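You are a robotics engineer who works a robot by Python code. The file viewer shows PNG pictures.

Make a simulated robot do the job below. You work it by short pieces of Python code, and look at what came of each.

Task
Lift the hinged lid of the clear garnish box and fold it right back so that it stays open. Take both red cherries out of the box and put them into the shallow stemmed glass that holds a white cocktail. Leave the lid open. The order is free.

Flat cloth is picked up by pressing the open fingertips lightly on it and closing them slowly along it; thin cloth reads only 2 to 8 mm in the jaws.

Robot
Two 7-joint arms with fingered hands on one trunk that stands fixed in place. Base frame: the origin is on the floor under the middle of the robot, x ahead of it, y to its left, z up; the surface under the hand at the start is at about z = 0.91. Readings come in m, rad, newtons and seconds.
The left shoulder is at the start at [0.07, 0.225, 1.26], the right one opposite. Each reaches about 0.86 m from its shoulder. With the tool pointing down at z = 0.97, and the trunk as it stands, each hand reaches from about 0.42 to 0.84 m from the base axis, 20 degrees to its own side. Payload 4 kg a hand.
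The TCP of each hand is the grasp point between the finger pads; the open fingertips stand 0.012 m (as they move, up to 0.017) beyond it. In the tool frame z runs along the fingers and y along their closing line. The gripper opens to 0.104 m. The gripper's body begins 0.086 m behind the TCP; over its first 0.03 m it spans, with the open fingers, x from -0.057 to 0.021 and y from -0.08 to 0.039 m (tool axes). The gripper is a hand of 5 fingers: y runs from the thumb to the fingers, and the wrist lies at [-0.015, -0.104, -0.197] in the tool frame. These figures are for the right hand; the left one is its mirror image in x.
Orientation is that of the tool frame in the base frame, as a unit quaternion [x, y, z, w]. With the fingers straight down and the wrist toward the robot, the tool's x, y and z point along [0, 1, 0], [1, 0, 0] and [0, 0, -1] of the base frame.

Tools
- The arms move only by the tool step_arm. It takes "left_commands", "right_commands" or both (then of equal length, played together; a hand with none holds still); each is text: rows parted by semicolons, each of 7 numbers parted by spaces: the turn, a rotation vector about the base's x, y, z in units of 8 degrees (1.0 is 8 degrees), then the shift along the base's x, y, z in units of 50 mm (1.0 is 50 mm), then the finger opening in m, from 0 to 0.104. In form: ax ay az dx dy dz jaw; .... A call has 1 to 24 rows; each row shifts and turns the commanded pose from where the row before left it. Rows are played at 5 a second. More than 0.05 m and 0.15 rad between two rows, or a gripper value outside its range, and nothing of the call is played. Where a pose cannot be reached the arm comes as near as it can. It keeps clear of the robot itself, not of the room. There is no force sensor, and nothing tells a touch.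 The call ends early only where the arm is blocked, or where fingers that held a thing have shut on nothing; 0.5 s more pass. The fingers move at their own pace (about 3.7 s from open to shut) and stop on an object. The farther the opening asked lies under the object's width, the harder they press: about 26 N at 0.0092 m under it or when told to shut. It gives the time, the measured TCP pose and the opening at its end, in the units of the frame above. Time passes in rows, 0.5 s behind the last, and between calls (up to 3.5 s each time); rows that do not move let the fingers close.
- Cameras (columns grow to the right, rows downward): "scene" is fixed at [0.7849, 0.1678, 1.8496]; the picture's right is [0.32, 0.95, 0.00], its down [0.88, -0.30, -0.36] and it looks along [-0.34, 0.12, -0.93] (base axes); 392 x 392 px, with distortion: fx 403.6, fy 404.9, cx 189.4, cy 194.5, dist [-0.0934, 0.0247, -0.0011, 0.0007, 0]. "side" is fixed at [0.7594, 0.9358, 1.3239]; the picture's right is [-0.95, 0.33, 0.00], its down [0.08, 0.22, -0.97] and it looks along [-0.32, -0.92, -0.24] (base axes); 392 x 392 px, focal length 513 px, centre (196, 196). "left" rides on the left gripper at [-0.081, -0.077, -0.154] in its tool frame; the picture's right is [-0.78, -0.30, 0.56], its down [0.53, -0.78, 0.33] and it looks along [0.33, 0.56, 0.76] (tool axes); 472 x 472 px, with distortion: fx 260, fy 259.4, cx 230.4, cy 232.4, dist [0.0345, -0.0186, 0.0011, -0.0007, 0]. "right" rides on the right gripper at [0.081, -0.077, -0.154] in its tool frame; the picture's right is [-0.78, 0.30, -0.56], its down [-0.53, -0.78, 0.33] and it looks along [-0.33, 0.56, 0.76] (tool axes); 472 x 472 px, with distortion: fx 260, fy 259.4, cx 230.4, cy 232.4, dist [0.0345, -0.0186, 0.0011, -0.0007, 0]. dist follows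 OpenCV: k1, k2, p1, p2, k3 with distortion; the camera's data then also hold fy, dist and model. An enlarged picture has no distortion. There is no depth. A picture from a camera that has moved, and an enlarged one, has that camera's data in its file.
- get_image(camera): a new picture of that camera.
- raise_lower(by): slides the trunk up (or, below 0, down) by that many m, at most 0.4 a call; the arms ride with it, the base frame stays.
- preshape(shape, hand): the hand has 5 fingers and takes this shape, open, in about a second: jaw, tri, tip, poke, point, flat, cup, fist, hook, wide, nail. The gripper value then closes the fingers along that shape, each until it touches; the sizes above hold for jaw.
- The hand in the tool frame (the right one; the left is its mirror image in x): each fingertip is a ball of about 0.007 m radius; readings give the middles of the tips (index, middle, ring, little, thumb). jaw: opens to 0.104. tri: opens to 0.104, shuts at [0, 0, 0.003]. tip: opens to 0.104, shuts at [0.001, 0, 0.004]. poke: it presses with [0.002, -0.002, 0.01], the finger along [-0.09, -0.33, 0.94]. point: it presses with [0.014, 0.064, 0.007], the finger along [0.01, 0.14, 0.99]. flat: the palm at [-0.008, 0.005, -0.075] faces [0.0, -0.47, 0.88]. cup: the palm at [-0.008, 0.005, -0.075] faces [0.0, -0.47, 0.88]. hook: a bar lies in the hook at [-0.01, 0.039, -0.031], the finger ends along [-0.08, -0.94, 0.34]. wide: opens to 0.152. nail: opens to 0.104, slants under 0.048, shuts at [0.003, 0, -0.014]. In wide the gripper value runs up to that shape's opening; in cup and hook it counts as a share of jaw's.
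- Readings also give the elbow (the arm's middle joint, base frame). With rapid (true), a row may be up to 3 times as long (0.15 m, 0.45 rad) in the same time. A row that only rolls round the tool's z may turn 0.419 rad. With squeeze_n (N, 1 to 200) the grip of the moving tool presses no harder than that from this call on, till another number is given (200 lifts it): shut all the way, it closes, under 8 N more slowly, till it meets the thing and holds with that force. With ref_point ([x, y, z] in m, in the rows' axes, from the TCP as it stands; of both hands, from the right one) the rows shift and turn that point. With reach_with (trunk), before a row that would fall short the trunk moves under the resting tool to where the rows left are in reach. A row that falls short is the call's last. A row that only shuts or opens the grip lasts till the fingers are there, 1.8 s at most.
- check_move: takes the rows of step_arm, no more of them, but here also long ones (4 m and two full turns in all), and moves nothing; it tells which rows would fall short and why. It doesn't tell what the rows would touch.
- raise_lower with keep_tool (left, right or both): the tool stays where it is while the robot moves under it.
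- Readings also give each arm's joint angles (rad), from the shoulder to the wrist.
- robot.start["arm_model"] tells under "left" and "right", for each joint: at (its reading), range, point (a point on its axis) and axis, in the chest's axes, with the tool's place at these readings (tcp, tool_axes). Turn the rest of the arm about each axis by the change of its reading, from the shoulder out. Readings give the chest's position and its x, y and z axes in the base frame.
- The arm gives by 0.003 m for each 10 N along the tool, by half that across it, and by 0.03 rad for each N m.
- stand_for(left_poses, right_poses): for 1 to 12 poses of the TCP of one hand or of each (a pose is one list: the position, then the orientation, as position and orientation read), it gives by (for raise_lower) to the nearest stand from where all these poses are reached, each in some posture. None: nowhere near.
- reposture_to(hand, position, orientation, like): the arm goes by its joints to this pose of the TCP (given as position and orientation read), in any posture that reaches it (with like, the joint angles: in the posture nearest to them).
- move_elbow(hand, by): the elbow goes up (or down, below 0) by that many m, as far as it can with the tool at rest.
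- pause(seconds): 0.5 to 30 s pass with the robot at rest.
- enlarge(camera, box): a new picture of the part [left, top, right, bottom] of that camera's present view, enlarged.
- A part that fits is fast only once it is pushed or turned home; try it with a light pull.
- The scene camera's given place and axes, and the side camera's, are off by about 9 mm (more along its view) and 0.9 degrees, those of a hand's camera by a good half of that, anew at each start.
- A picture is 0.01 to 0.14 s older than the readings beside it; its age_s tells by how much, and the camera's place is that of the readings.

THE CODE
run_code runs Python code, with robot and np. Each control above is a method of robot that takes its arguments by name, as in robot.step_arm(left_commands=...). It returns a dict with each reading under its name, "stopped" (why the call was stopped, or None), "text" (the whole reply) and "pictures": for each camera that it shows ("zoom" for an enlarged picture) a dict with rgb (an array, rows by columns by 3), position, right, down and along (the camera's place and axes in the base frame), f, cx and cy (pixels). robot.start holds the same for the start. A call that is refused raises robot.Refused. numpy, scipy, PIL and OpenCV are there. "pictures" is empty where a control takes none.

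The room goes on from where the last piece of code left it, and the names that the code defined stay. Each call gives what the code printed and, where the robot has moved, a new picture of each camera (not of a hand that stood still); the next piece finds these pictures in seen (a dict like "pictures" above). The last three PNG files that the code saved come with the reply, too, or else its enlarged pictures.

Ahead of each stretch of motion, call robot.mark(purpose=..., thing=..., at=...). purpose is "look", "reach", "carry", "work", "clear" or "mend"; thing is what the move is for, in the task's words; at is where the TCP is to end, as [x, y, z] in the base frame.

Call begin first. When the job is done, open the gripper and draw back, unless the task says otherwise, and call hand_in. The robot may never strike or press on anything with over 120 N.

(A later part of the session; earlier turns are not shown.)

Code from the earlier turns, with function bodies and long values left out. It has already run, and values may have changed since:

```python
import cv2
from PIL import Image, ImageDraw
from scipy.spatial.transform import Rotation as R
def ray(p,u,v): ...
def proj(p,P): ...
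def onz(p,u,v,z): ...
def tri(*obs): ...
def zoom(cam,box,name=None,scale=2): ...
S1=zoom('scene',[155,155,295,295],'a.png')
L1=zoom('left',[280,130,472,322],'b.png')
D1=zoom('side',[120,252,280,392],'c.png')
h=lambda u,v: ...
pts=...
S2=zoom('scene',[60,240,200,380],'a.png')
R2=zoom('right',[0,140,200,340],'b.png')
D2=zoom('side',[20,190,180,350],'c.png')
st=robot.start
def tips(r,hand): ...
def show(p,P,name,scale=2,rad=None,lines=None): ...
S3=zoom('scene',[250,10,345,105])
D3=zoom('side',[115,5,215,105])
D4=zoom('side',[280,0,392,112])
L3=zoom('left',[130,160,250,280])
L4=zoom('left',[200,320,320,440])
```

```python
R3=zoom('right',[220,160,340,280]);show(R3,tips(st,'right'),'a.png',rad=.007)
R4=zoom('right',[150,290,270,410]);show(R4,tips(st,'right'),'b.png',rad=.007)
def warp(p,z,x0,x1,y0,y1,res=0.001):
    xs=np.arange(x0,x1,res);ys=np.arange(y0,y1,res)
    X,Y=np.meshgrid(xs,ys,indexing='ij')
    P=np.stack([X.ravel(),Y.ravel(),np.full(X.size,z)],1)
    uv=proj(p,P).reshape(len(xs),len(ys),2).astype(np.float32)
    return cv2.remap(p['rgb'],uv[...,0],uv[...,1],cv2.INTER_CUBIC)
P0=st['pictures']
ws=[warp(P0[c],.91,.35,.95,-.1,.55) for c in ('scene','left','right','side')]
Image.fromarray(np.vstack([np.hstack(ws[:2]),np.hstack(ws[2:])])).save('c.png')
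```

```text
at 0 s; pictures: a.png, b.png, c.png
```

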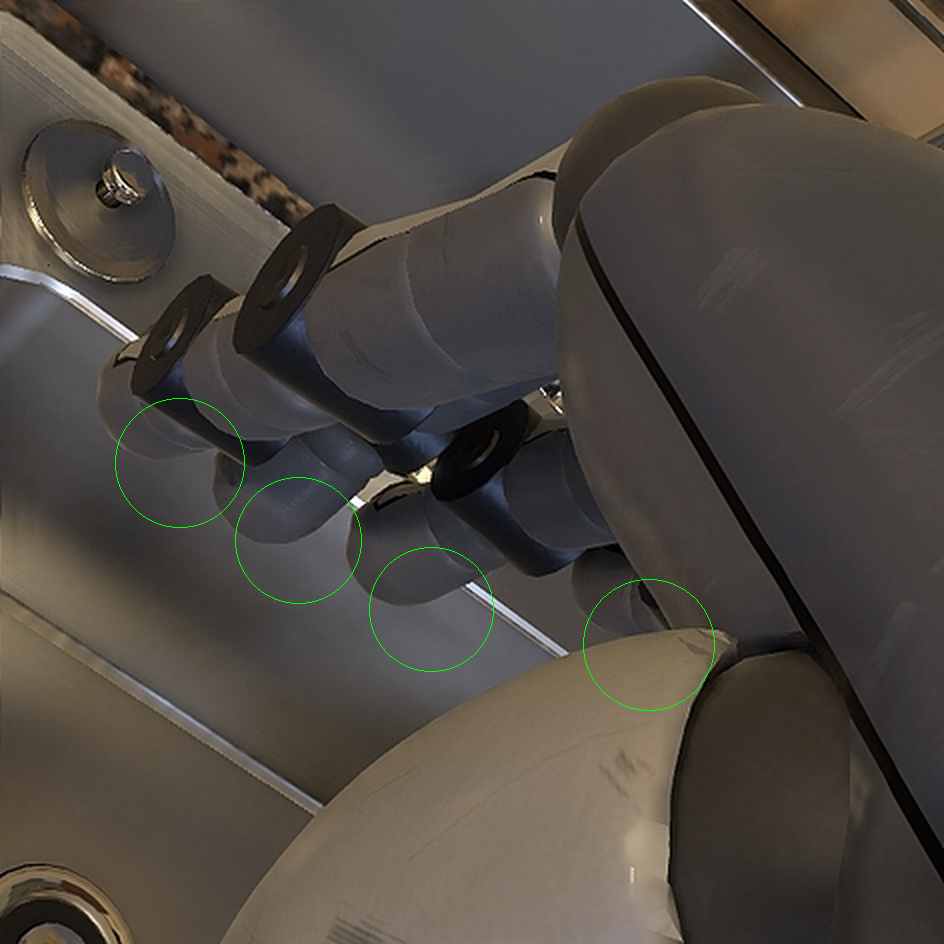

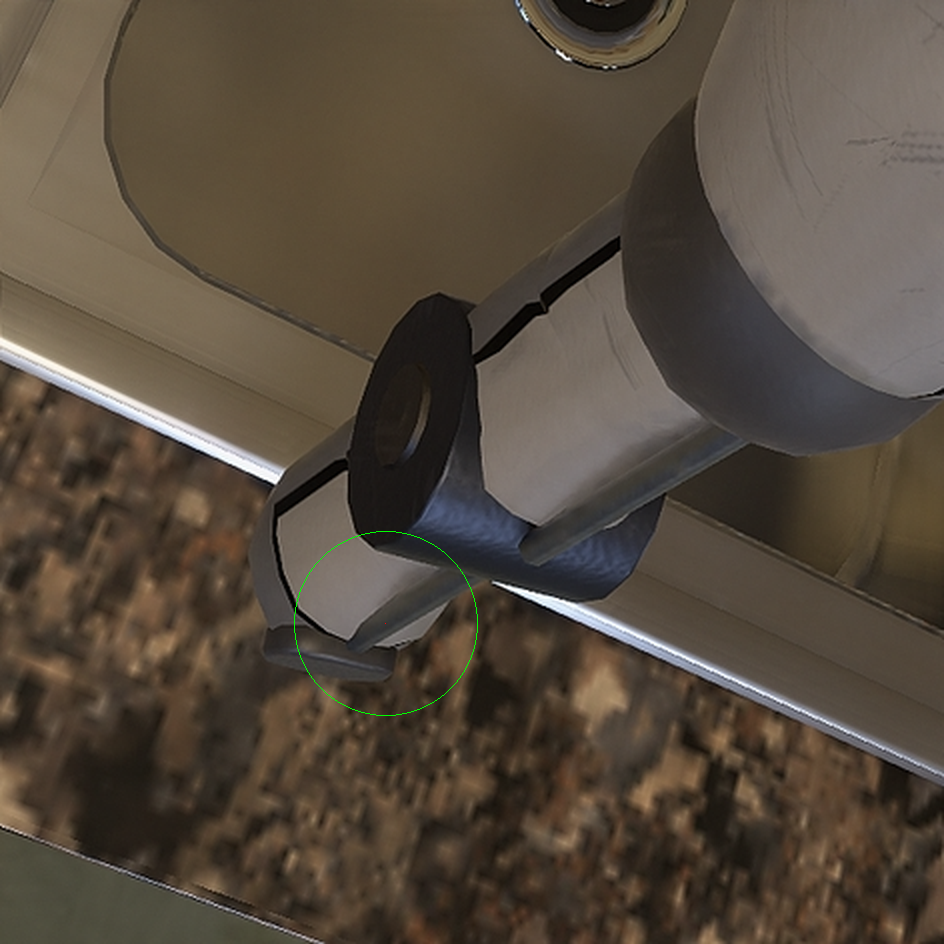

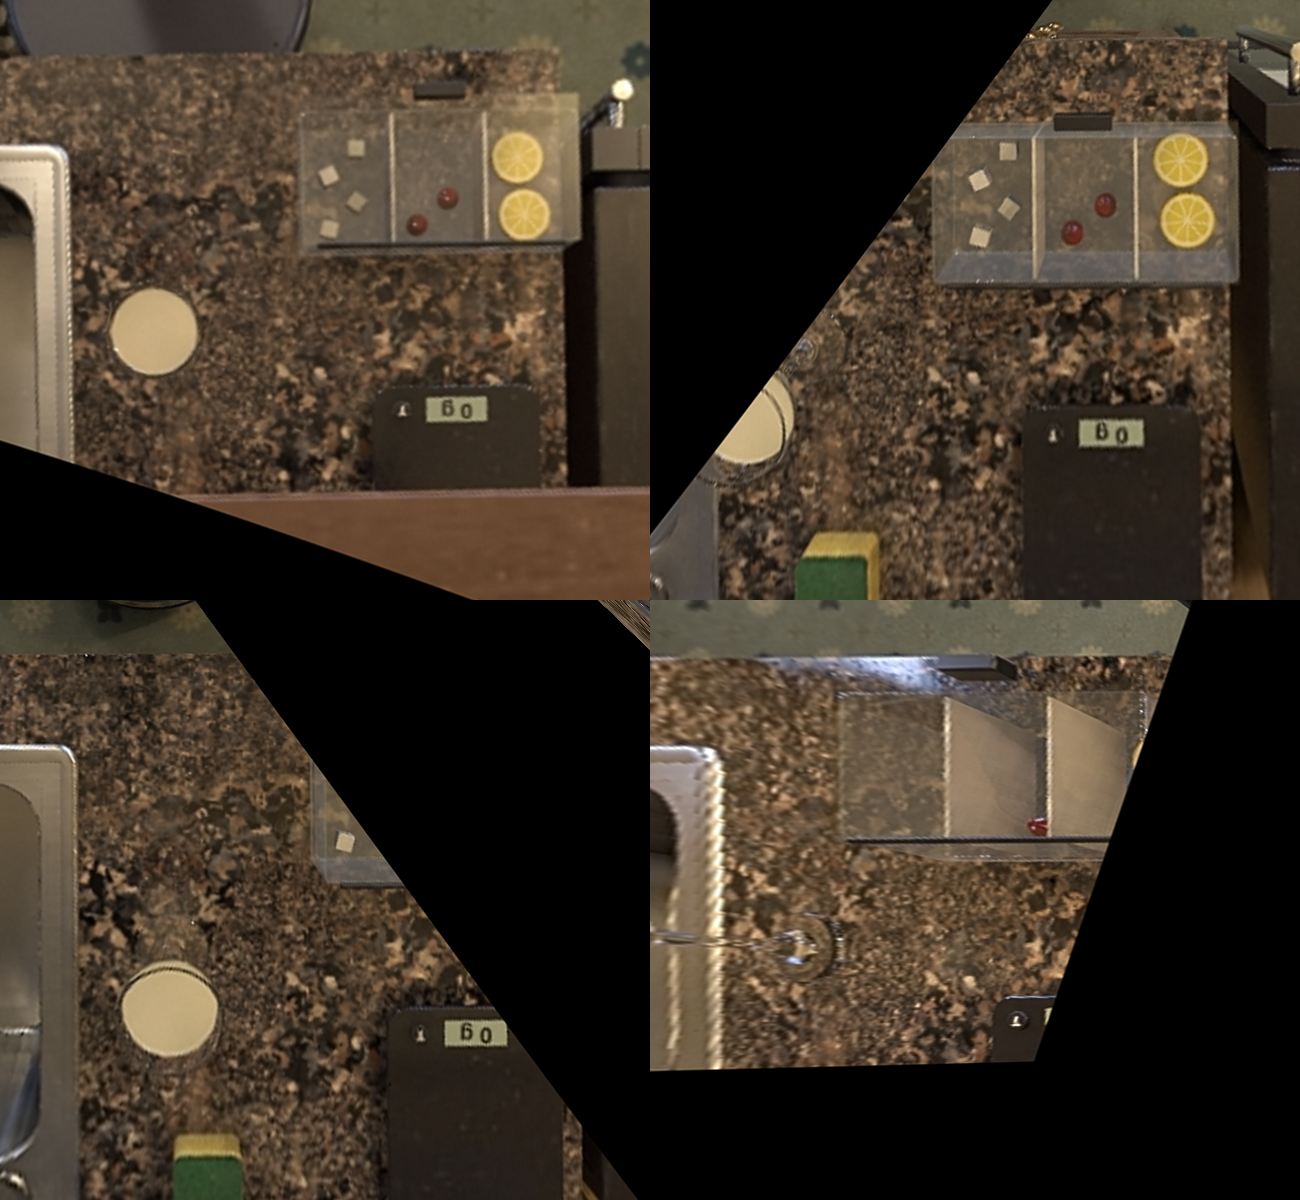

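```python
from scipy.optimize import least_squares
cams=['scene','left','right','side']
big={'scene':zoom('scene',[70,150,312,392]),'left':zoom('left',[240,20,472,340]),'right':zoom('right',[0,30,230,380]),'side':zoom('side',[0,230,300,392])}
x0,y0=.35,-.1
W={c:cv2.cvtColor(warp(big[c],.91,.35,.95,-.1,.55),cv2.COLOR_RGB2GRAY).astype(np.float32) for c in cams}
Wf={c:cv2.GaussianBlur(W[c],(0,0),1.2)-cv2.GaussianBlur(W[c],(0,0),8) for c in cams}
tex=[]
hw=16;sr=26
for i in range(70,480,25):
  for j in range(95,550,25):
    if 75<i<305 and j>265: continue
    if i>365 and j>350: continue
    T=Wf['scene'][i-hw:i+hw+1,j-hw:j+hw+1]
    if W['scene'][i-hw:i+hw+1,j-hw:j+hw+1].min()<1: continue
    o=[('scene',big['scene'],*proj(big['scene'],[x0+i*.001,y0+j*.001,.91])[0])]
    for c in cams[1:]:
        A=Wf[c][i-hw-sr:i+hw+sr+1,j-hw-sr:j+hw+sr+1]
        m=cv2.matchTemplate(A,T,cv2.TM_CCOEFF_NORMED);_,mx,_,(b,a)=cv2.minMaxLoc(m)
        if mx>.72 and 0<a<2*sr and 0<b<2*sr:
            da=.5*(m[a-1,b]-m[a+1,b])/(m[a-1,b]-2*m[a,b]+m[a+1,b]);db=.5*(m[a,b-1]-m[a,b+1])/(m[a,b-1]-2*m[a,b]+m[a,b+1])
            o.append((c,big[c],*proj(big[c],[x0+(i+a+da-sr)*.001,y0+(j+b+db-sr)*.001,.91])[0]))
    if len(o)>1: tex.append(o)
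print(len(tex),{c:sum(any(x[0]==c for x in o) for o in tex) for c in cams})
cn={id(S1):'scene',id(S2):'scene',id(S3):'scene',id(L1):'left',id(L3):'left',id(L4):'left',id(R2):'right',id(R3):'right',id(R4):'right',id(D1):'side',id(D2):'side',id(D3):'side',id(D4):'side'}
pts['rim']=[(S2,379,438),(R2,712,266),(D2,231,292)]
pts['liq']=[(S2,383,441),(R2,703,281),(D2,232,342)]
pts['foot']=[(R2,639,366),(D2,247,577)]
pts['s4']=[(S1,175,547),(L1,658,295),(R2,87,320)]
pts['h_r']=[(S1,160,595),(L1,657,173),(D1,68,373),(R2,183,247)]
tl,tr=tips(st,'left'),tips(st,'right')
known=[(L3,667,447,tl[0]),(L3,543,540,tl[1]),(L3,397,605,tl[2]),(L3,148,662,tl[3]),(L4,532,545,tl[4]),
(R3,160,393,tr[0]),(R3,276,481,tr[1]),(R3,409,543,tr[2]),(R3,636,585,tr[3]),(R4,345,553,tr[4]),
(S3,113,268,tl[4]),(S3,321,703,tl[0]),(S3,393,682,tl[1]),
(D3,637,650,tr[4]),(D3,178,657,tr[0]),(D4,298,388,tl[3]),(D4,222,535,tl[2]),(D4,160,562,tl[1]),(D4,104,552,tl[0]),(D4,768,540,tl[4])]
def corr(p,c6):
    M=np.stack([p['right'],p['down'],p['along']],1)
    U,_,Vt=np.linalg.svd(M);M=U@Vt
    M2=M@R.from_rotvec(c6[3:]).as_matrix()
    q=dict(p);q['position']=np.array(p['position'])+M@c6[:3];q['right'],q['down'],q['along']=M2.T
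    return q
def rerr(p,u,v,X):
    d=X-p['position'];z=d@p['along']
    return [d@p['right']-(u-p['cx'])/p['f']*z, d@p['down']-(v-p['cy'])/p['f']*z]
names=list(pts)
X0=[tri(*[(p,*h(u,v)) for p,u,v in pts[k]])[0] for k in names]
T0=[onz(o[0][1],o[0][2],o[0][3],.91)[:2] for o in tex]
def res(x):
    C={c:x[6*i:6*i+6] for i,c in enumerate(cams)};zt=x[24]
    X=x[25:25+3*len(names)].reshape(-1,3);T=x[25+3*len(names):].reshape(-1,2)
    cache={}
    def cp(p,c):
        if id(p) not in cache: cache[id(p)]=corr(p,C[c])
        return cache[id(p)]
    r=[]
    for c in cams:
        k=1 if c in('scene','side') else .6
        r+=list(C[c]/(k*np.array([.007,.007,.015,.012,.012,.012])))
    for k,Xk in zip(names,X):
        for p,u,v in pts[k]: r+=list(np.array(rerr(cp(p,cn[id(p)]),*h(u,v),Xk))/.0007)
    for p,u,v,Xk in known: r+=list(np.array(rerr(cp(p,cn[id(p)]),*h(u,v),Xk))/.001)
    for o,t in zip(tex,T):
        for c,p,u,v in o: r+=list(np.array(rerr(cp(p,c),u,v,np.array([*t,zt])))/.0005)
    return np.array(r)
x=np.concatenate([np.zeros(24),[.91],np.ravel(X0),np.ravel(T0)])
sol=least_squares(res,x,loss='soft_l1',x_scale=.01,max_nfev=25)
x=sol.x;CAL={c:x[6*i:6*i+6] for i,c in enumerate(cams)}
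print(CAL,x[24],np.std(sol.fun),np.abs(sol.fun).max())
PT=dict(zip(names,x[25:25+3*len(names)].reshape(-1,3)))
for k in names: print(k,PT[k],tri(*[(corr(p,CAL[cn[id(p)]]),*h(u,v)) for p,u,v in pts[k]])[1])
for p,u,v,Xk in known: print(cn[id(p)],np.array(rerr(corr(p,CAL[cn[id(p)]]),*h(u,v),Xk)))
```

```text
156 {'scene': 156, 'left': 107, 'right': 122, 'side': 112}
{'scene': array([-0.0011, -0.0044, -0.0195,  0.0014,  0.0055,  0.005 ]), 'left': array([ 0.0055, -0.0014,  0.016 ,  0.0016,  0.0072, -0.0055]), 'right': array([ 0.0072,  0.0069,  0.0024, -0.    , -0.0075, -0.0031]), 'side': array([ 0.0106, -0.0019, -0.0034,  0.0012, -0.0045, -0.003 ])} 0.9115294310963686 7.103824976629611 73.90487721135864
chA [0.5513 0.3519 0.9249] [0.0002, 0.0002]
chB [0.5777 0.3205 0.9246] [0.0001, 0.0001]
d1n [0.4782 0.2909 0.9629] [0.0008, 0.0005, 0.0004]
d2n [0.4744 0.3763 0.9596] [0.0039, 0.0055, 0.0036]
d1f [0.6008 0.2913 0.9632] [0.0005, 0.0005]
d2f [0.6004 0.3818 0.9625] [0.0001, 0.0001]
s1 [0.5004 0.2596 0.926 ] [0.0002, 0.0002]
s2 [0.5275 0.2321 0.9255] [0.0, 0.0]
s3 [0.5546 0.2598 0.9269] [0.0002, 0.0002]
s4 [0.5815 0.2325 0.9261] [0.0002, 0.0002, 0.0004]
le1 [0.5088 0.4231 0.9201] [0.0002, 0.0002]
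le2 [0.5663 0.4299 0.9197] [0.0003, 0.0003]
t_fr [0.4668 0.3108 0.979 ] [0.0006, 0.0003, 0.0004]
t_fl [0.4666 0.3594 0.9793] [0.0007, 0.0002, 0.0008]
t_nl [0.4543 0.3595 0.9792] [0.0005, 0.0005, 0.0003]
t_nr [0.4547 0.3109 0.9793] [0.0004, 0.0003, 0.0005]
h_r [0.6065 0.2159 0.9683] [0.0013, 0.0019, 0.001, 0.0013]
h_l [0.6045 0.4566 0.9666] [0.0011, 0.0011]
rim [0.6914 0.066  1.0225] [0.0016, 0.0019, 0.0013]
liq [0.6922 0.0649 1.0043] [0.0003, 0.0001, 0.0002]
foot [0.6929 0.066  0.9132] [0.0003, 0.0003]
left [-0.0049  0.0012]
left [-0.0045  0.0009]
left [-0.0049  0.0009]
left [-0.0041 -0.0005]
left [-0.0072  0.0008]
right [-0.0033  0.0005]
right [-0.0027 -0.0003]
right [-0.0026  0.0007]
right [-0.0034 -0.0002]
right [-0.0035 -0.0005]
scene [ 0.0072 -0.0025]
scene [ 0.0042 -0.0023]
scene [ 0.005  -0.0005]
side [ 0.0028 -0.0004]
side [0.     0.0005]
side [0.0023 0.0006]
side [ 0.001  -0.0002]
side [0.0016 0.0004]
side [ 0.0024 -0.0002]
side [0.0045 0.0005]
at 0 s; pictures: 019_zoom.png, 020_zoom.png, 021_zoom.png
```

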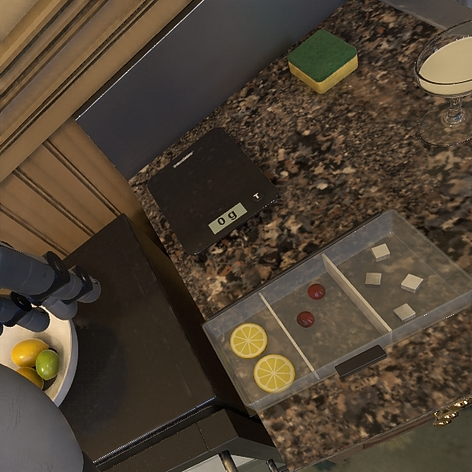

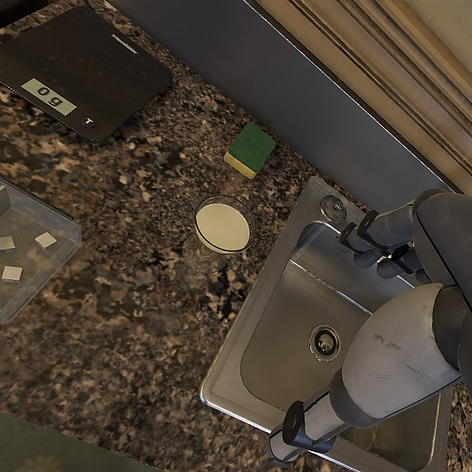

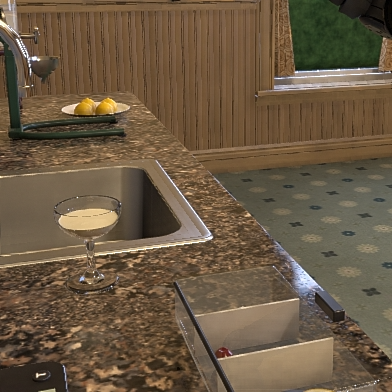

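```python
pts['d2n']=[(S1,419,199),(D1,660,581)]
T=x[25+3*len(names):].reshape(-1,2)
keep=[]
for o,t in zip(tex,T):
    e=max(np.linalg.norm(rerr(corr(p,CAL[c]),u,v,np.array([*t,x[24]]))) for c,p,u,v in o)
    keep.append(e<.003)
tex=[o for o,k in zip(tex,keep) if k];print(len(tex))
x=np.concatenate([x[:25+3*len(names)],T[np.array(keep)].ravel()])
sol=least_squares(res,x,method='lm',x_scale=.01,max_nfev=3000)
x=sol.x;CAL={c:x[6*i:6*i+6] for i,c in enumerate(cams)}
print(CAL,x[24],np.std(sol.fun),np.abs(sol.fun).max())
PT=dict(zip(names,x[25:25+3*len(names)].reshape(-1,3)))
for k in names: print(k,PT[k],tri(*[(corr(p,CAL[cn[id(p)]]),*h(u,v)) for p,u,v in pts[k]])[1])
for p,u,v,Xk in known: print(cn[id(p)],np.array(rerr(corr(p,CAL[cn[id(p)]]),*h(u,v),Xk)))
```

```text
123
{'scene': array([-0.001 , -0.0048, -0.0217,  0.0023,  0.0104,  0.0092]), 'left': array([-0.0003, -0.0004,  0.0164,  0.0009,  0.009 ,  0.0005]), 'right': array([ 0.0041,  0.0058,  0.0003, -0.003 , -0.0075,  0.0016]), 'side': array([ 0.0072,  0.0003, -0.011 ,  0.0011,  0.0018, -0.0026])} 0.9092063420793073 0.34623699419576 2.234394020826706
chA [0.5519 0.3571 0.9233] [0.0002, 0.0002]
chB [0.5782 0.3254 0.9229] [0.0001, 0.0001]
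d1n [0.4782 0.296  0.9609] [0.0007, 0.0005, 0.0003]
d2n [0.478  0.3866 0.9612] [0.0003, 0.0003]
d1f [0.6015 0.2958 0.9612] [0.0004, 0.0004]
d2f [0.6006 0.386  0.9613] [0.0001, 0.0001]
s1 [0.5001 0.2645 0.9245] [0.0003, 0.0003]
s2 [0.5273 0.2367 0.9239] [0.0001, 0.0001]
s3 [0.5546 0.2645 0.9252] [0.0003, 0.0003]
s4 [0.5815 0.2369 0.9243] [0.0001, 0.0002, 0.0003]
le1 [0.5094 0.429  0.9187] [0.0002, 0.0002]
le2 [0.5673 0.4355 0.918 ] [0.0003, 0.0003]
t_fr [0.4668 0.316  0.9771] [0.0005, 0.0002, 0.0003]
t_fl [0.4668 0.365  0.9774] [0.0005, 0.0002, 0.0006]
t_nl [0.4545 0.3651 0.9775] [0.0005, 0.0006, 0.0002]
t_nr [0.4546 0.3162 0.9775] [0.0003, 0.0005, 0.0004]
h_r [0.6066 0.2204 0.9659] [0.0012, 0.0017, 0.0008, 0.0012]
h_l [0.606  0.4622 0.9652] [0.001, 0.001]
rim [0.691  0.0683 1.0201] [0.0015, 0.0019, 0.0013]
liq [0.6919 0.0678 1.0022] [0.0002, 0.0001, 0.0002]
foot [0.6912 0.0683 0.9103] [0.0003, 0.0003]
left [0.0005 0.0002]
left [ 0.0009 -0.0001]
left [0.0005 0.0001]
left [ 0.0012 -0.0012]
left [-0.0011 -0.0002]
right [-0.0003  0.0011]
right [0.0002 0.0001]
right [0.0002 0.001 ]
right [-0.0009 -0.    ]
right [ 0.0003 -0.0008]
scene [ 0.002  -0.0009]
scene [-0.0006 -0.0013]
scene [0.0001 0.0005]
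side [-0.     -0.0011]
side [-0.0017 -0.0002]
side [0.0005 0.0007]
side [-0.0007 -0.0005]
side [-0.0001  0.0001]
side [ 0.0008 -0.0006]
side [0.0009 0.0003]
at 0 s; pictures: none, as the robot has not moved
```

```python
def cz(cam,box,name=None,scale=2):
    return corr(zoom(cam,box,name,scale),CAL[cam])
D5=cz('side',[200,285,280,365],'a.png')
L5=cz('left',[360,220,440,300],'b.png')
D6=cz('side',[225,320,305,392],'c.png')
S1c=corr(S1,CAL['scene']);L1c=corr(L1,CAL['left']);D1c=corr(D1,CAL['side'])
for uv in [(593,101),(18,289),(725,388),(600,135),(35,322),(130,622)]:
    print(uv,onz(S1c,*h(*uv),.966))
for uv in [(229,847),(62,541),(696,155)]:
    print(uv,onz(L1c,*h(*uv),.966))
print('cherry dia',49/2/S1['f']*((PT['chA']-S1c['position'])@S1c['along']))
```

```text
(593, 101) [0.4618 0.4757 0.966 ]
(18, 289) [0.4619 0.2074 0.966 ]
(725, 388) [0.603  0.4761 0.966 ]
(600, 135) [0.478  0.4721 0.966 ]
(35, 322) [0.4785 0.2097 0.966 ]
(130, 622) [0.6136 0.2064 0.966 ]
(229, 847) [0.4615 0.4746 0.966 ]
(62, 541) [0.6036 0.4749 0.966 ]
(696, 155) [0.6025 0.2084 0.966 ]
cherry dia 0.021661712024139225
at 0 s; pictures: a.png, b.png, c.png
```

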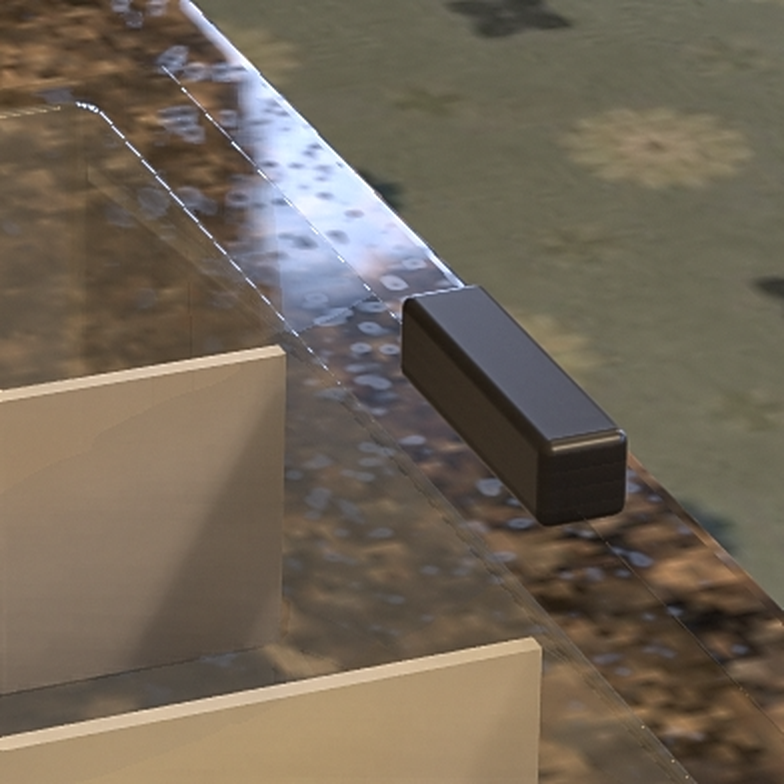

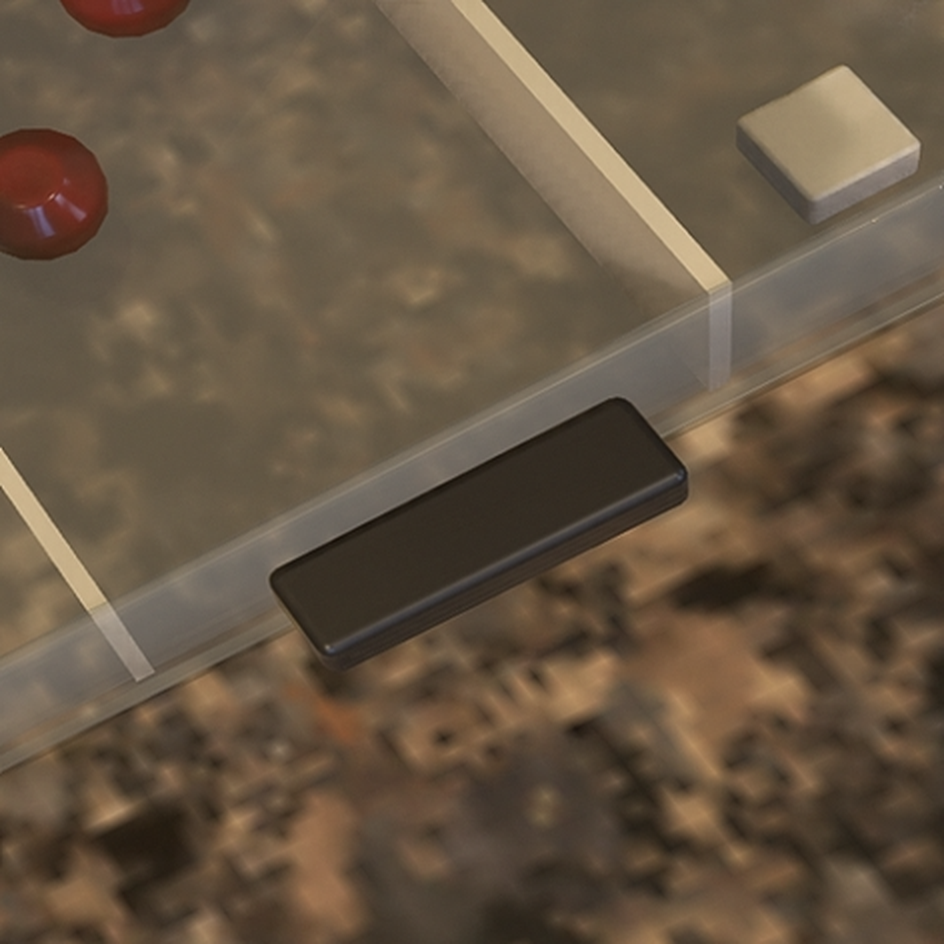

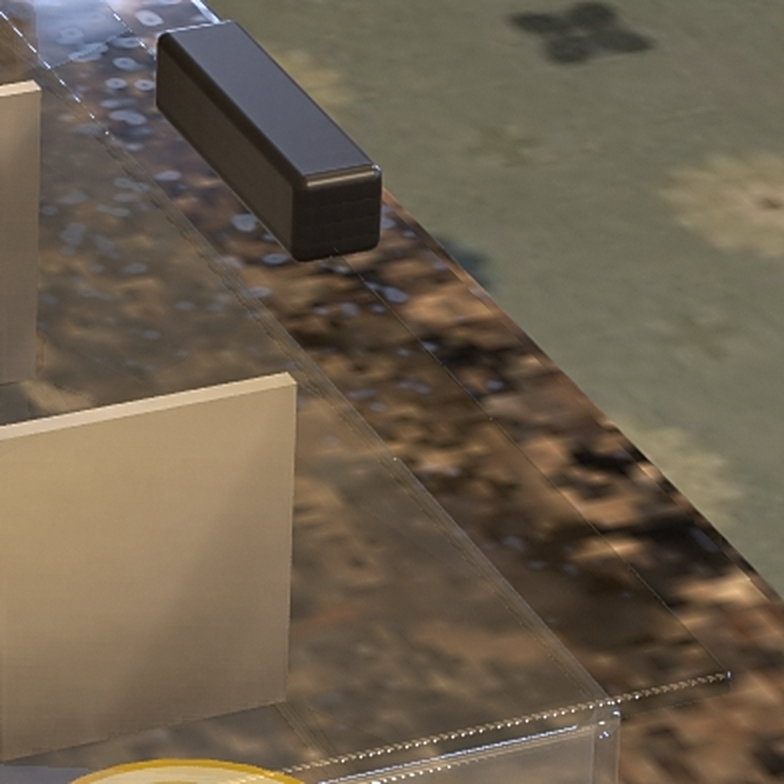

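```python
robot.mark(purpose='reach',thing='lid of the garnish box',at=[0.465,0.341,0.972])
r=robot.preshape(shape='tip',hand='left');print(r['text'])
r_tip=r
S7=cz('scene',[245,0,350,105]);show(S7,tips(r,'left'),'a.png',rad=.007)
D7=cz('side',[280,0,392,112]);show(D7,tips(r,'left'),'b.png',rad=.007)
L7=cz('left',[60,160,320,420]);show(L7,tips(r,'left'),'c.png',rad=.007)
```

```text
time: 0.9
left_position: [0.4162, 0.4611, 1.3218]
left_orientation: [0.707, 0.707, 0.0, 0.0]
left_gripper_width: 0.1032
left_shape: tip
left_fingertips: [[-0.0011, 0.0584, 0.0038], [0.0083, -0.0026, -0.0434], [0.0256, -0.0081, -0.0496], [0.0367, -0.0075, -0.057], [0.0, -0.0592, 0.0016]]
left_joint angles: [0.291, 1.81, 0.356, 1.778, 1.787, -1.517, 0.286]
left_elbow: [0.0609, 0.5449, 1.347]
right_position: [0.4888, 0.0044, 1.2987]
right_orientation: [0.707, 0.707, -0.001, 0.0]
right_gripper_width: 0.1037
right_shape: jaw
right_fingertips: [[0.0058, 0.0578, 0.0034], [-0.0114, 0.0592, 0.0038], [-0.0283, 0.0592, 0.0], [-0.0431, 0.0564, -0.0193], [-0.0001, -0.059, 0.0022]]
right_joint angles: [2.077, 0.319, -1.408, 1.726, -1.684, 1.707, -1.752]
right_elbow: [0.3489, -0.3102, 1.4198]
trunk travel left (down, up): [-0.755, 0.185]
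chest position: [0.0003, 0.0, 1.2595]
chest axes: [[1.0, 0.0, -0.0001], [0.0, 1.0, -0.0002], [0.0001, 0.0002, 1.0]]
at 1 s; pictures: scene, side, a.png, b.png, c.png
```

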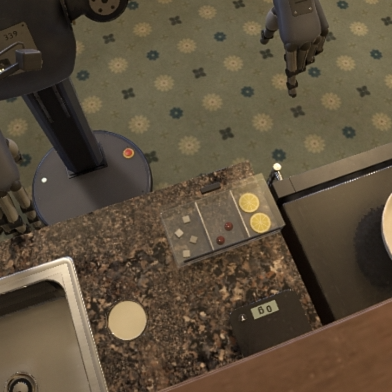

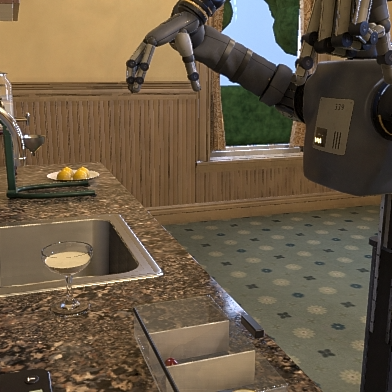

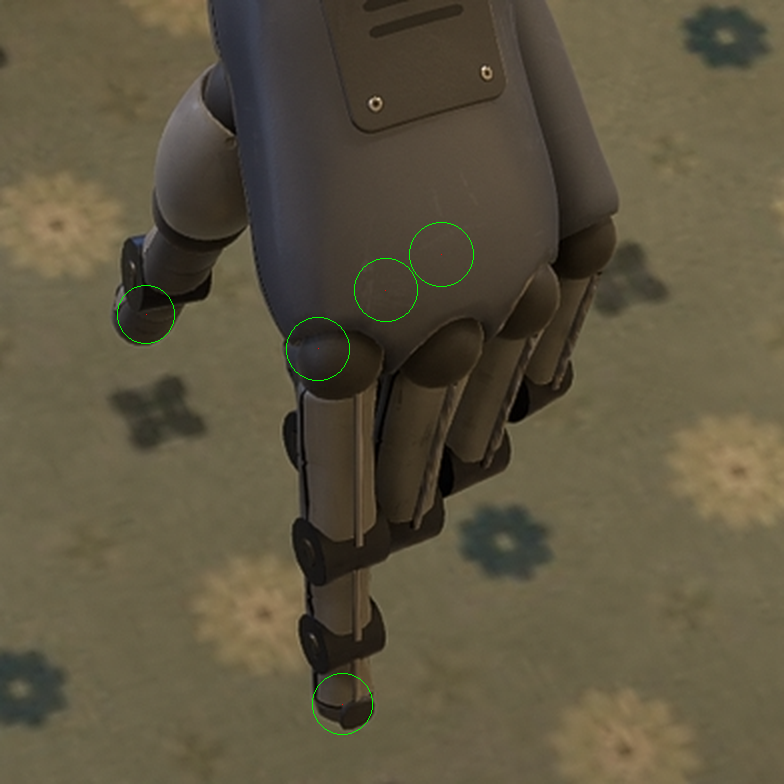

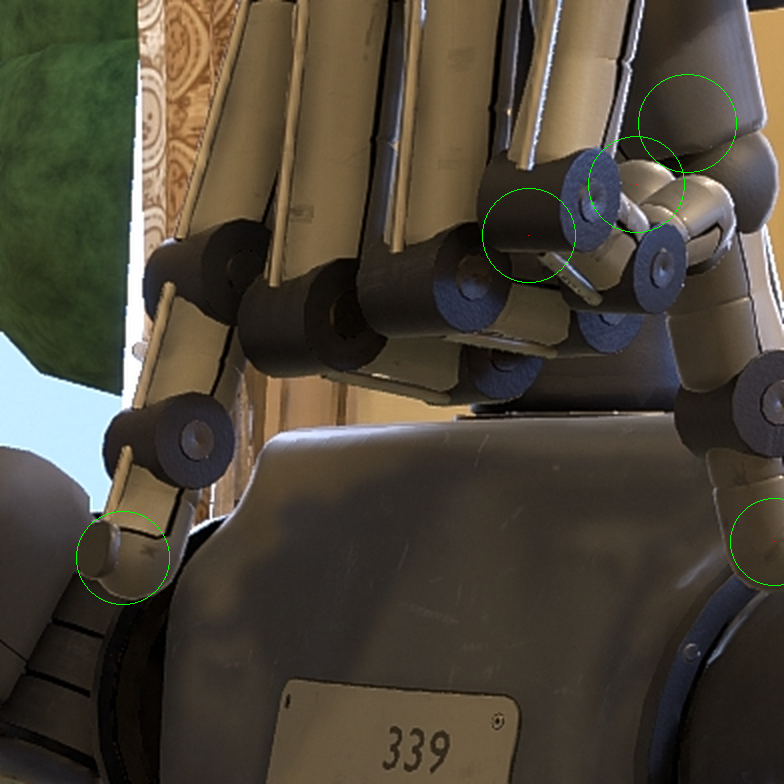

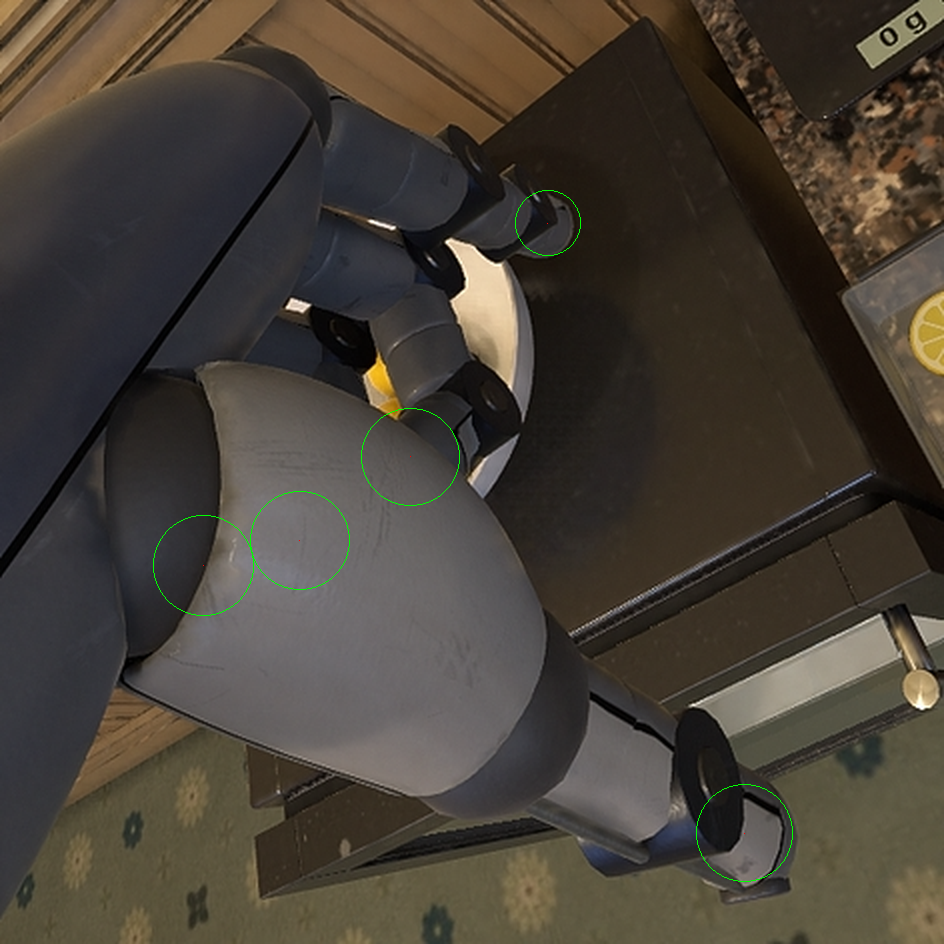

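```python
def pose(r,hand='left'): return np.array(r[hand+'_position']),R.from_quat(r[hand+'_orientation'])
p0,R0=pose(r)
J={'iP':[(S7,340,548),(D7,207,275)],'iD':[(S7,342,637),(D7,168,441)],'iM':[(S7,342,358),(L7,265,108)],
'mP':[(S7,405,522),(D7,312,318)],'rP':[(S7,472,462),(D7,433,278)],'lP':[(S7,538,390),(D7,550,200)],
'tI':[(S7,167,272),(D7,745,402),(L7,665,795)],'tM':[(S7,195,210),(D7,705,182),(L7,480,705)]}
for k,o in J.items():
    X,e=tri(*[(p,*h(u,v)) for p,u,v in o]);print(k,R0.inv().apply(X-p0),e)
def onplane(p,u,v,P,n):
    o,d=ray(p,u,v);return o+d*((np.array(P)-o)@n)/(d@n)
for k,uv,xx in [('mD',(485,362),.009),('rD',(597,312),.026),('lD',(625,268),.038)]:
    print(k,R0.inv().apply(onplane(D7,*h(*uv),p0+R0.apply([xx,0,0]),R0.apply([1,0,0]))-p0))
pr,Rr=pose(st,'right');D3c=corr(D3,CAL['side'])
for k,uv,xx in [('iM',(290,288),.011),('iP',(222,485),.008),('iD',(192,591),.007),('tB',(530,220),.008),('tM',(573,420),.004),('tI',(613,562),.002),('mM',(252,278),-.01)]:
    print(k,Rr.inv().apply(onplane(D3c,*h(*uv),pr+Rr.apply([xx,0,0]),Rr.apply([1,0,0]))-pr))
for k,uv,zz in [('mM',(443,345),-.082),('rM',(520,298),-.084),('lM',(577,240),-.087)]:
    print(k,R0.inv().apply(onplane(S7,*h(*uv),p0+R0.apply([0,0,zz]),R0.apply([0,0,1]))-p0))
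```

```text
iP [-0.006   0.0439 -0.0372] [0.0004, 0.0004]
iD [-0.0024  0.0512 -0.0131] [0.0002, 0.0002]
iM [-0.011   0.029  -0.0807] [0.0005, 0.0005]
mP [ 0.0143  0.0381 -0.0304] [0.0002, 0.0002]
rP [ 0.0329  0.0308 -0.035 ] [0.0004, 0.0004]
lP [ 0.0493  0.0241 -0.0445] [0.0004, 0.0004]
tI [-0.0019 -0.0527 -0.0199] [0.0002, 0.0002, 0.0002]
tM [-0.0044 -0.0419 -0.0528] [0.0024, 0.0013, 0.0017]
mD [ 0.009  0.004 -0.025]
rD [ 0.026  -0.0027 -0.0316]
lD [ 0.038   0.0021 -0.037 ]
iM [ 0.011  0.029 -0.079]
iP [ 0.008   0.0452 -0.0352]
iD [ 0.007   0.0526 -0.0114]
tB [ 0.008  -0.0296 -0.0954]
tM [ 0.004  -0.0414 -0.0506]
tI [ 0.002  -0.0521 -0.0176]
mM [-0.01    0.0327 -0.0821]
mM [ 0.0099  0.0334 -0.082 ]
rM [ 0.029  0.029 -0.084]
lM [ 0.0448  0.0213 -0.087 ]
at 1 s; pictures: none, as the robot has not moved
```

```python
from scipy.spatial.transform import Slerp
Rdown=R.from_matrix(np.array([[0,1,0],[1,0,0],[0,0,-1.]]).T)
def Rp(phi): return R.from_rotvec([0,np.radians(phi-90),0])*Rdown
cmd={'p':p0.copy(),'R':R0,'w':.104}
def rows(way,c=None):
    c=c or cmd
    p,Q=c['p'],c['R'];out=[]
    for P,Rr_,w in way:
        rv=(Rr_*Q.inv()).as_rotvec();d=np.array(P)-p
        assert np.linalg.norm(rv)<=.15 and np.linalg.norm(d)<=.05,(np.linalg.norm(rv),np.linalg.norm(d))
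        out.append(' '.join('%.5f'%v for v in [*(rv/np.radians(8)),*(d/.05),w]))
        p,Q=np.array(P),Rr_
    return '; '.join(out)
def go(way,**k):
    global r
    r=robot.step_arm(left_commands=rows(way),**k)
    cmd['p'],cmd['R'],cmd['w']=np.array(way[-1][0]),way[-1][1],way[-1][2]
    p,Q=pose(r)
    print('stopped',r['stopped'],'t',r['time'],'pos',p,'err',p-cmd['p'],'rot err',(Q*cmd['R'].inv()).as_rotvec(),'w',r['left_gripper_width'])
    print('q',r['left_joint angles'],'elbow',r['left_elbow'],'chest',r['chest position']);print('tips',tips(r,'left')[[0,4]])
    return r
def ease(n,a=.3):
    t=np.linspace(0,1,1001);v=np.minimum(1,np.minimum(t,1-t)/a);s=np.cumsum(v);s/=s[-1]
    return np.interp(np.arange(1,n+1)/n,t,s)
def bez(C,s):
    C=[np.array(c,float) for c in C]
    while len(C)>1: C=[a+(b-a)*s for a,b in zip(C,C[1:])]
    return C[0]
def bezpath(C,n,a=.3):
    ss=np.linspace(0,1,400);Pp=np.array([bez(C,s) for s in ss]);L=np.r_[0,np.cumsum(np.linalg.norm(np.diff(Pp,axis=0),axis=1))];L/=L[-1]
    e=ease(n,a);return [bez(C,s) for s in np.interp(e,L,ss)],e
def sl(A,B,s): return R.from_rotvec((B*A.inv()).as_rotvec()*float(np.clip(s,0,1)))*A
H=np.array([.606,.3405,.9655])
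def lidpt(th,rr,n):
    t=np.radians(th);return H+rr*np.array([-np.cos(t),0,np.sin(t)])+n*np.array([np.sin(t),0,np.cos(t)])
def by_thumb(T,phi,w):
    Q=Rp(phi);return (np.array(T)-Q.apply([0,-(w/2+.0073),.0025]),Q,w)
pre=by_thumb([.425,.3405,.950],33,.042)
Pp,e=bezpath([p0,p0+[-.01,-.06,-.14],pre[0]+[-.045,0,.02],pre[0]],14,.25)
way1=[(P,sl(R0,pre[1],s/.97),.042) for P,s in zip(Pp,e)]
way2=[by_thumb([xx,.3405,.950],33,.042) for xx in (.433,.447,.459,.464)]
way2+=[by_thumb([.464,.3405,zz],33,w) for zz,w in ((.952,.037),(.954,.032),(.956,.027))]
way3=[]
for s in ease(17,.2):
    th=96*s
    way3.append(by_thumb(lidpt(th,.142-.004*min(1,th/45),-.0088),33+57*s,.022))
print(robot.check_move(left_commands=rows(way1+way2))['text'])
def rows_long(way,c=None):
    c=c or cmd
    p,Q=c['p'],c['R'];out=[]
    for P,Rr_,w in way:
        rv=(Rr_*Q.inv()).as_rotvec();d=np.array(P)-p
        out.append(' '.join('%.5f'%v for v in [*(rv/np.radians(8)),*(d/.05),w]));p,Q=np.array(P),Rr_
    return '; '.join(out)
print(robot.check_move(left_commands=rows_long(way1[1::2]+way2[3::3]+way3[::2]))['text'])
print(np.array([w[0] for w in way1+way2+way3]))
```

```text
left hand would fall short: row 8, 9, 10, 11 (row 8: joint 4 at its end (1 is at the shoulder); short by 0.036 m and 0.105 rad; another posture of the arm reaches the last pose; with reach_with the robot looks for a place from which the rows are in reach)
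left fingertips at the last pose, as now bent (base frame): [[0.508, 0.339, 1.022], [0.436, 0.349, 0.996], [0.428, 0.365, 0.996], [0.423, 0.377, 0.999], [0.444, 0.34, 0.924]]
left hand would fall short: row 4, 5, 6 (row 4: joint 4 at its end (1 is at the shoulder); short by 0.036 m and 0.105 rad; another posture of the arm reaches the last pose; with reach_with the robot looks for a place from which the rows are in reach)
left fingertips at the last pose, as now bent (base frame): [[0.689, 0.339, 1.104], [0.628, 0.349, 1.15], [0.623, 0.365, 1.157], [0.623, 0.377, 1.163], [0.572, 0.34, 1.105]]
[[0.4159 0.4591 1.317 ]
 [0.4149 0.4531 1.3029]
 [0.4132 0.4434 1.2792]
 [0.4111 0.4306 1.2471]
 [0.4092 0.4178 1.2137]
 [0.4077 0.4054 1.1802]
 [0.4067 0.3933 1.1465]
 [0.4065 0.3815 1.1127]
 [0.4074 0.37   1.0788]
 [0.4101 0.3591 1.0448]
 [0.4158 0.3492 1.0123]
 [0.4245 0.343  0.9892]
 [0.434  0.3407 0.9777]
 [0.4383 0.3405 0.9751]
 [0.4463 0.3405 0.9751]
 [0.4603 0.3405 0.9751]
 [0.4723 0.3405 0.9751]
 [0.4773 0.3405 0.9751]
 [0.476  0.3405 0.975 ]
 [0.4746 0.3405 0.9749]
 [0.4732 0.3405 0.9748]
 [0.472  0.3405 0.9759]
 [0.4727 0.3405 0.9834]
 [0.4747 0.3405 0.9957]
 [0.4792 0.3405 1.0116]
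 [0.4857 0.3405 1.0272]
 [0.4941 0.3405 1.0419]
 [0.5042 0.3405 1.0554]
 [0.5159 0.3405 1.0675]
 [0.5287 0.3405 1.0785]
 [0.5427 0.3405 1.088 ]
 [0.5578 0.3405 1.0957]
 [0.5739 0.3405 1.1015]
 [0.5906 0.3405 1.1053]
 [0.6073 0.3405 1.107 ]
 [0.6199 0.3405 1.107 ]
 [0.6275 0.3405 1.1064]
 [0.63   0.3405 1.1062]]
at 1 s; pictures: scene, side
```

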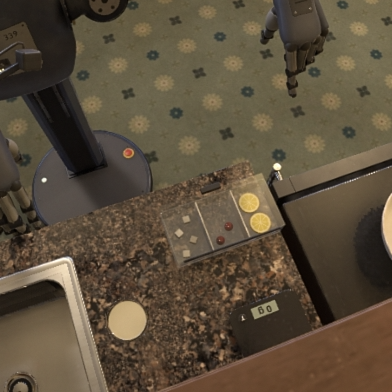

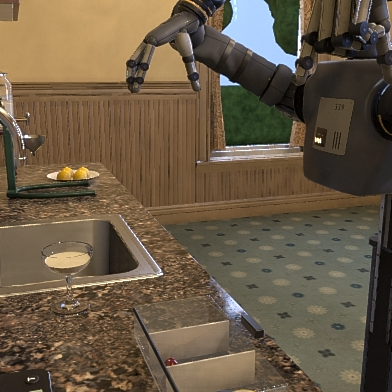

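```python
Pp,e=bezpath([p0,p0+[.05,-.02,-.16],pre[0]+[-.02,0.01,.05],pre[0]],15,.25)
sm=lambda s:s**1.6
way1=[(P,sl(R0,pre[1],sm(s)),.042) for P,s in zip(Pp,e)]
for P,Q,w in way1:
    Wr=P+Q.apply([.015,-.104,-.197]);print(P,Wr,round(np.linalg.norm(Wr-[.07,.225,1.26]),3),'idx',P+Q.apply([0,.035,.003]),'th',P+Q.apply([0,-.035,.003]))
print(robot.check_move(left_commands=rows(way1+way2))['text'])
print(robot.check_move(left_commands=rows_long(way1[::2]+way2[3::3]+way3[::2]))['text'])
```

```text
[0.4175 0.4606 1.3176] [0.3133 0.4756 1.5145] 0.432 idx [0.4525 0.4606 1.3146] th [0.3825 0.4606 1.3145]
[0.4211 0.4587 1.3049] [0.3156 0.4737 1.5011] 0.425 idx [0.4562 0.4587 1.3022] th [0.3862 0.4587 1.3017]
[0.4264 0.455  1.2838] [0.317  0.47   1.4778] 0.41 idx [0.4615 0.455  1.2818] th [0.3915 0.455  1.2798]
[0.4322 0.4486 1.2544] [0.3148 0.4636 1.4437] 0.388 idx [0.4673 0.4486 1.2539] th [0.3975 0.4486 1.249 ]
[0.4365 0.44   1.2228] [0.3081 0.455  1.4049] 0.361 idx [0.4716 0.44   1.2243] th [0.4022 0.44   1.2154]
[0.439  0.4301 1.1914] [0.2978 0.4451 1.3638] 0.333 idx [0.4739 0.4301 1.1955] th [0.4053 0.4301 1.1815]
[0.4399 0.4189 1.1604] [0.2849 0.4339 1.3204] 0.306 idx [0.4743 0.4189 1.1673] th [0.4071 0.4189 1.1477]
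[0.4395 0.4066 1.1297] [0.2703 0.4216 1.2746] 0.281 idx [0.4731 0.4066 1.1398] th [0.408  0.4066 1.114 ]
[0.4381 0.3936 1.0994] [0.2549 0.4086 1.2261] 0.263 idx [0.4705 0.3936 1.1129] th [0.4084 0.3936 1.0806]
[0.4361 0.38   1.0694] [0.2398 0.395  1.1748] 0.255 idx [0.4668 0.38   1.0864] th [0.4087 0.38   1.0473]
[0.434  0.3661 1.0395] [0.2265 0.3811 1.1205] 0.261 idx [0.4625 0.3661 1.0601] th [0.4095 0.3661 1.0143]
[0.4331 0.3535 1.0117] [0.2175 0.3685 1.0676] 0.282 idx [0.4589 0.3535 1.0355] th [0.4118 0.3535 0.9838]
[0.4343 0.3453 0.9914] [0.2146 0.3603 1.0278] 0.305 idx [0.4579 0.3453 1.0174] th [0.4156 0.3453 0.9617]
[0.4369 0.3414 0.9791] [0.2155 0.3564 1.0033] 0.323 idx [0.459  0.3414 1.0064] th [0.4198 0.3414 0.9484]
[0.4383 0.3405 0.9751] [0.2165 0.3555 0.9952] 0.33 idx [0.4599 0.3405 1.0028] th [0.4218 0.3405 0.9441]
every row is in reach
left fingertips at the last pose, as now bent (base frame): [[0.508, 0.339, 1.022], [0.436, 0.349, 0.996], [0.428, 0.365, 0.996], [0.423, 0.377, 0.999], [0.444, 0.34, 0.925]]
every row is in reach
left fingertips at the last pose, as now bent (base frame): [[0.689, 0.339, 1.104], [0.628, 0.349, 1.15], [0.623, 0.365, 1.157], [0.623, 0.377, 1.163], [0.572, 0.34, 1.105]]
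at 1 s; pictures: scene, side
```

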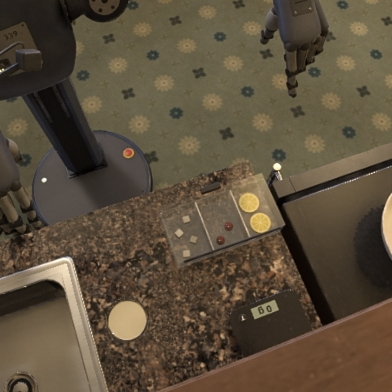

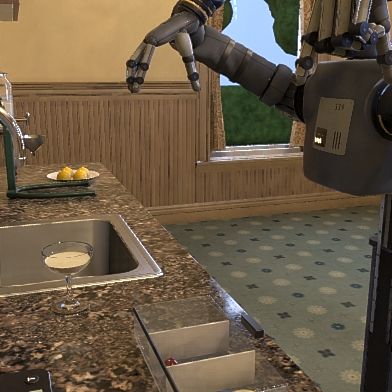

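```python
Pp,e=bezpath([p0,p0+[.07,-.02,-.16],pre[0]+[-.01,0.01,.06],pre[0]],15,.25)
way1=[(P,sl(R0,pre[1],sm(s)),.042) for P,s in zip(Pp,e)]
robot.mark(purpose='reach',thing='lid of the garnish box',at=list(map(float,way2[3][0])))
go(way1)
D8=cz('side',[190,250,330,390]);show(D8,tips(r,'left'),'a.png',rad=.007)
L8=cz('left',[150,170,400,420]);show(L8,np.vstack([tips(r,'left')[[0,4]]]),'b.png',rad=.007,lines=[[PT['t_fr'],PT['t_fl'],PT['t_nl'],PT['t_nr'],PT['t_fr']],[PT['d1n'],PT['d1f']],[PT['d2n'],PT['d2f']],[PT['h_r'],PT['h_l']]])
print(r['left_fingertips'])
```

```text
stopped None t 4.5 pos [0.4393 0.3395 0.9754] err [ 0.001  -0.001   0.0003] rot err [0.0032 0.0011 0.0001] w 0.0411
q [-0.623, 0.368, 0.265, 2.19, 0.834, 0.024, -0.387] elbow [-0.0905, 0.351, 0.9994] chest [-0.0007, -0.0003, 1.2592]
tips [[0.458  0.3396 0.9965]
 [0.4243 0.3393 0.9478]]
[[0.0002, 0.0279, 0.0041], [0.0088, -0.0028, -0.047], [0.0248, -0.0072, -0.0549], [0.0365, -0.0084, -0.0622], [-0.0003, -0.0313, 0.0025]]
at 4 s; pictures: scene, left, side, a.png, b.png
```

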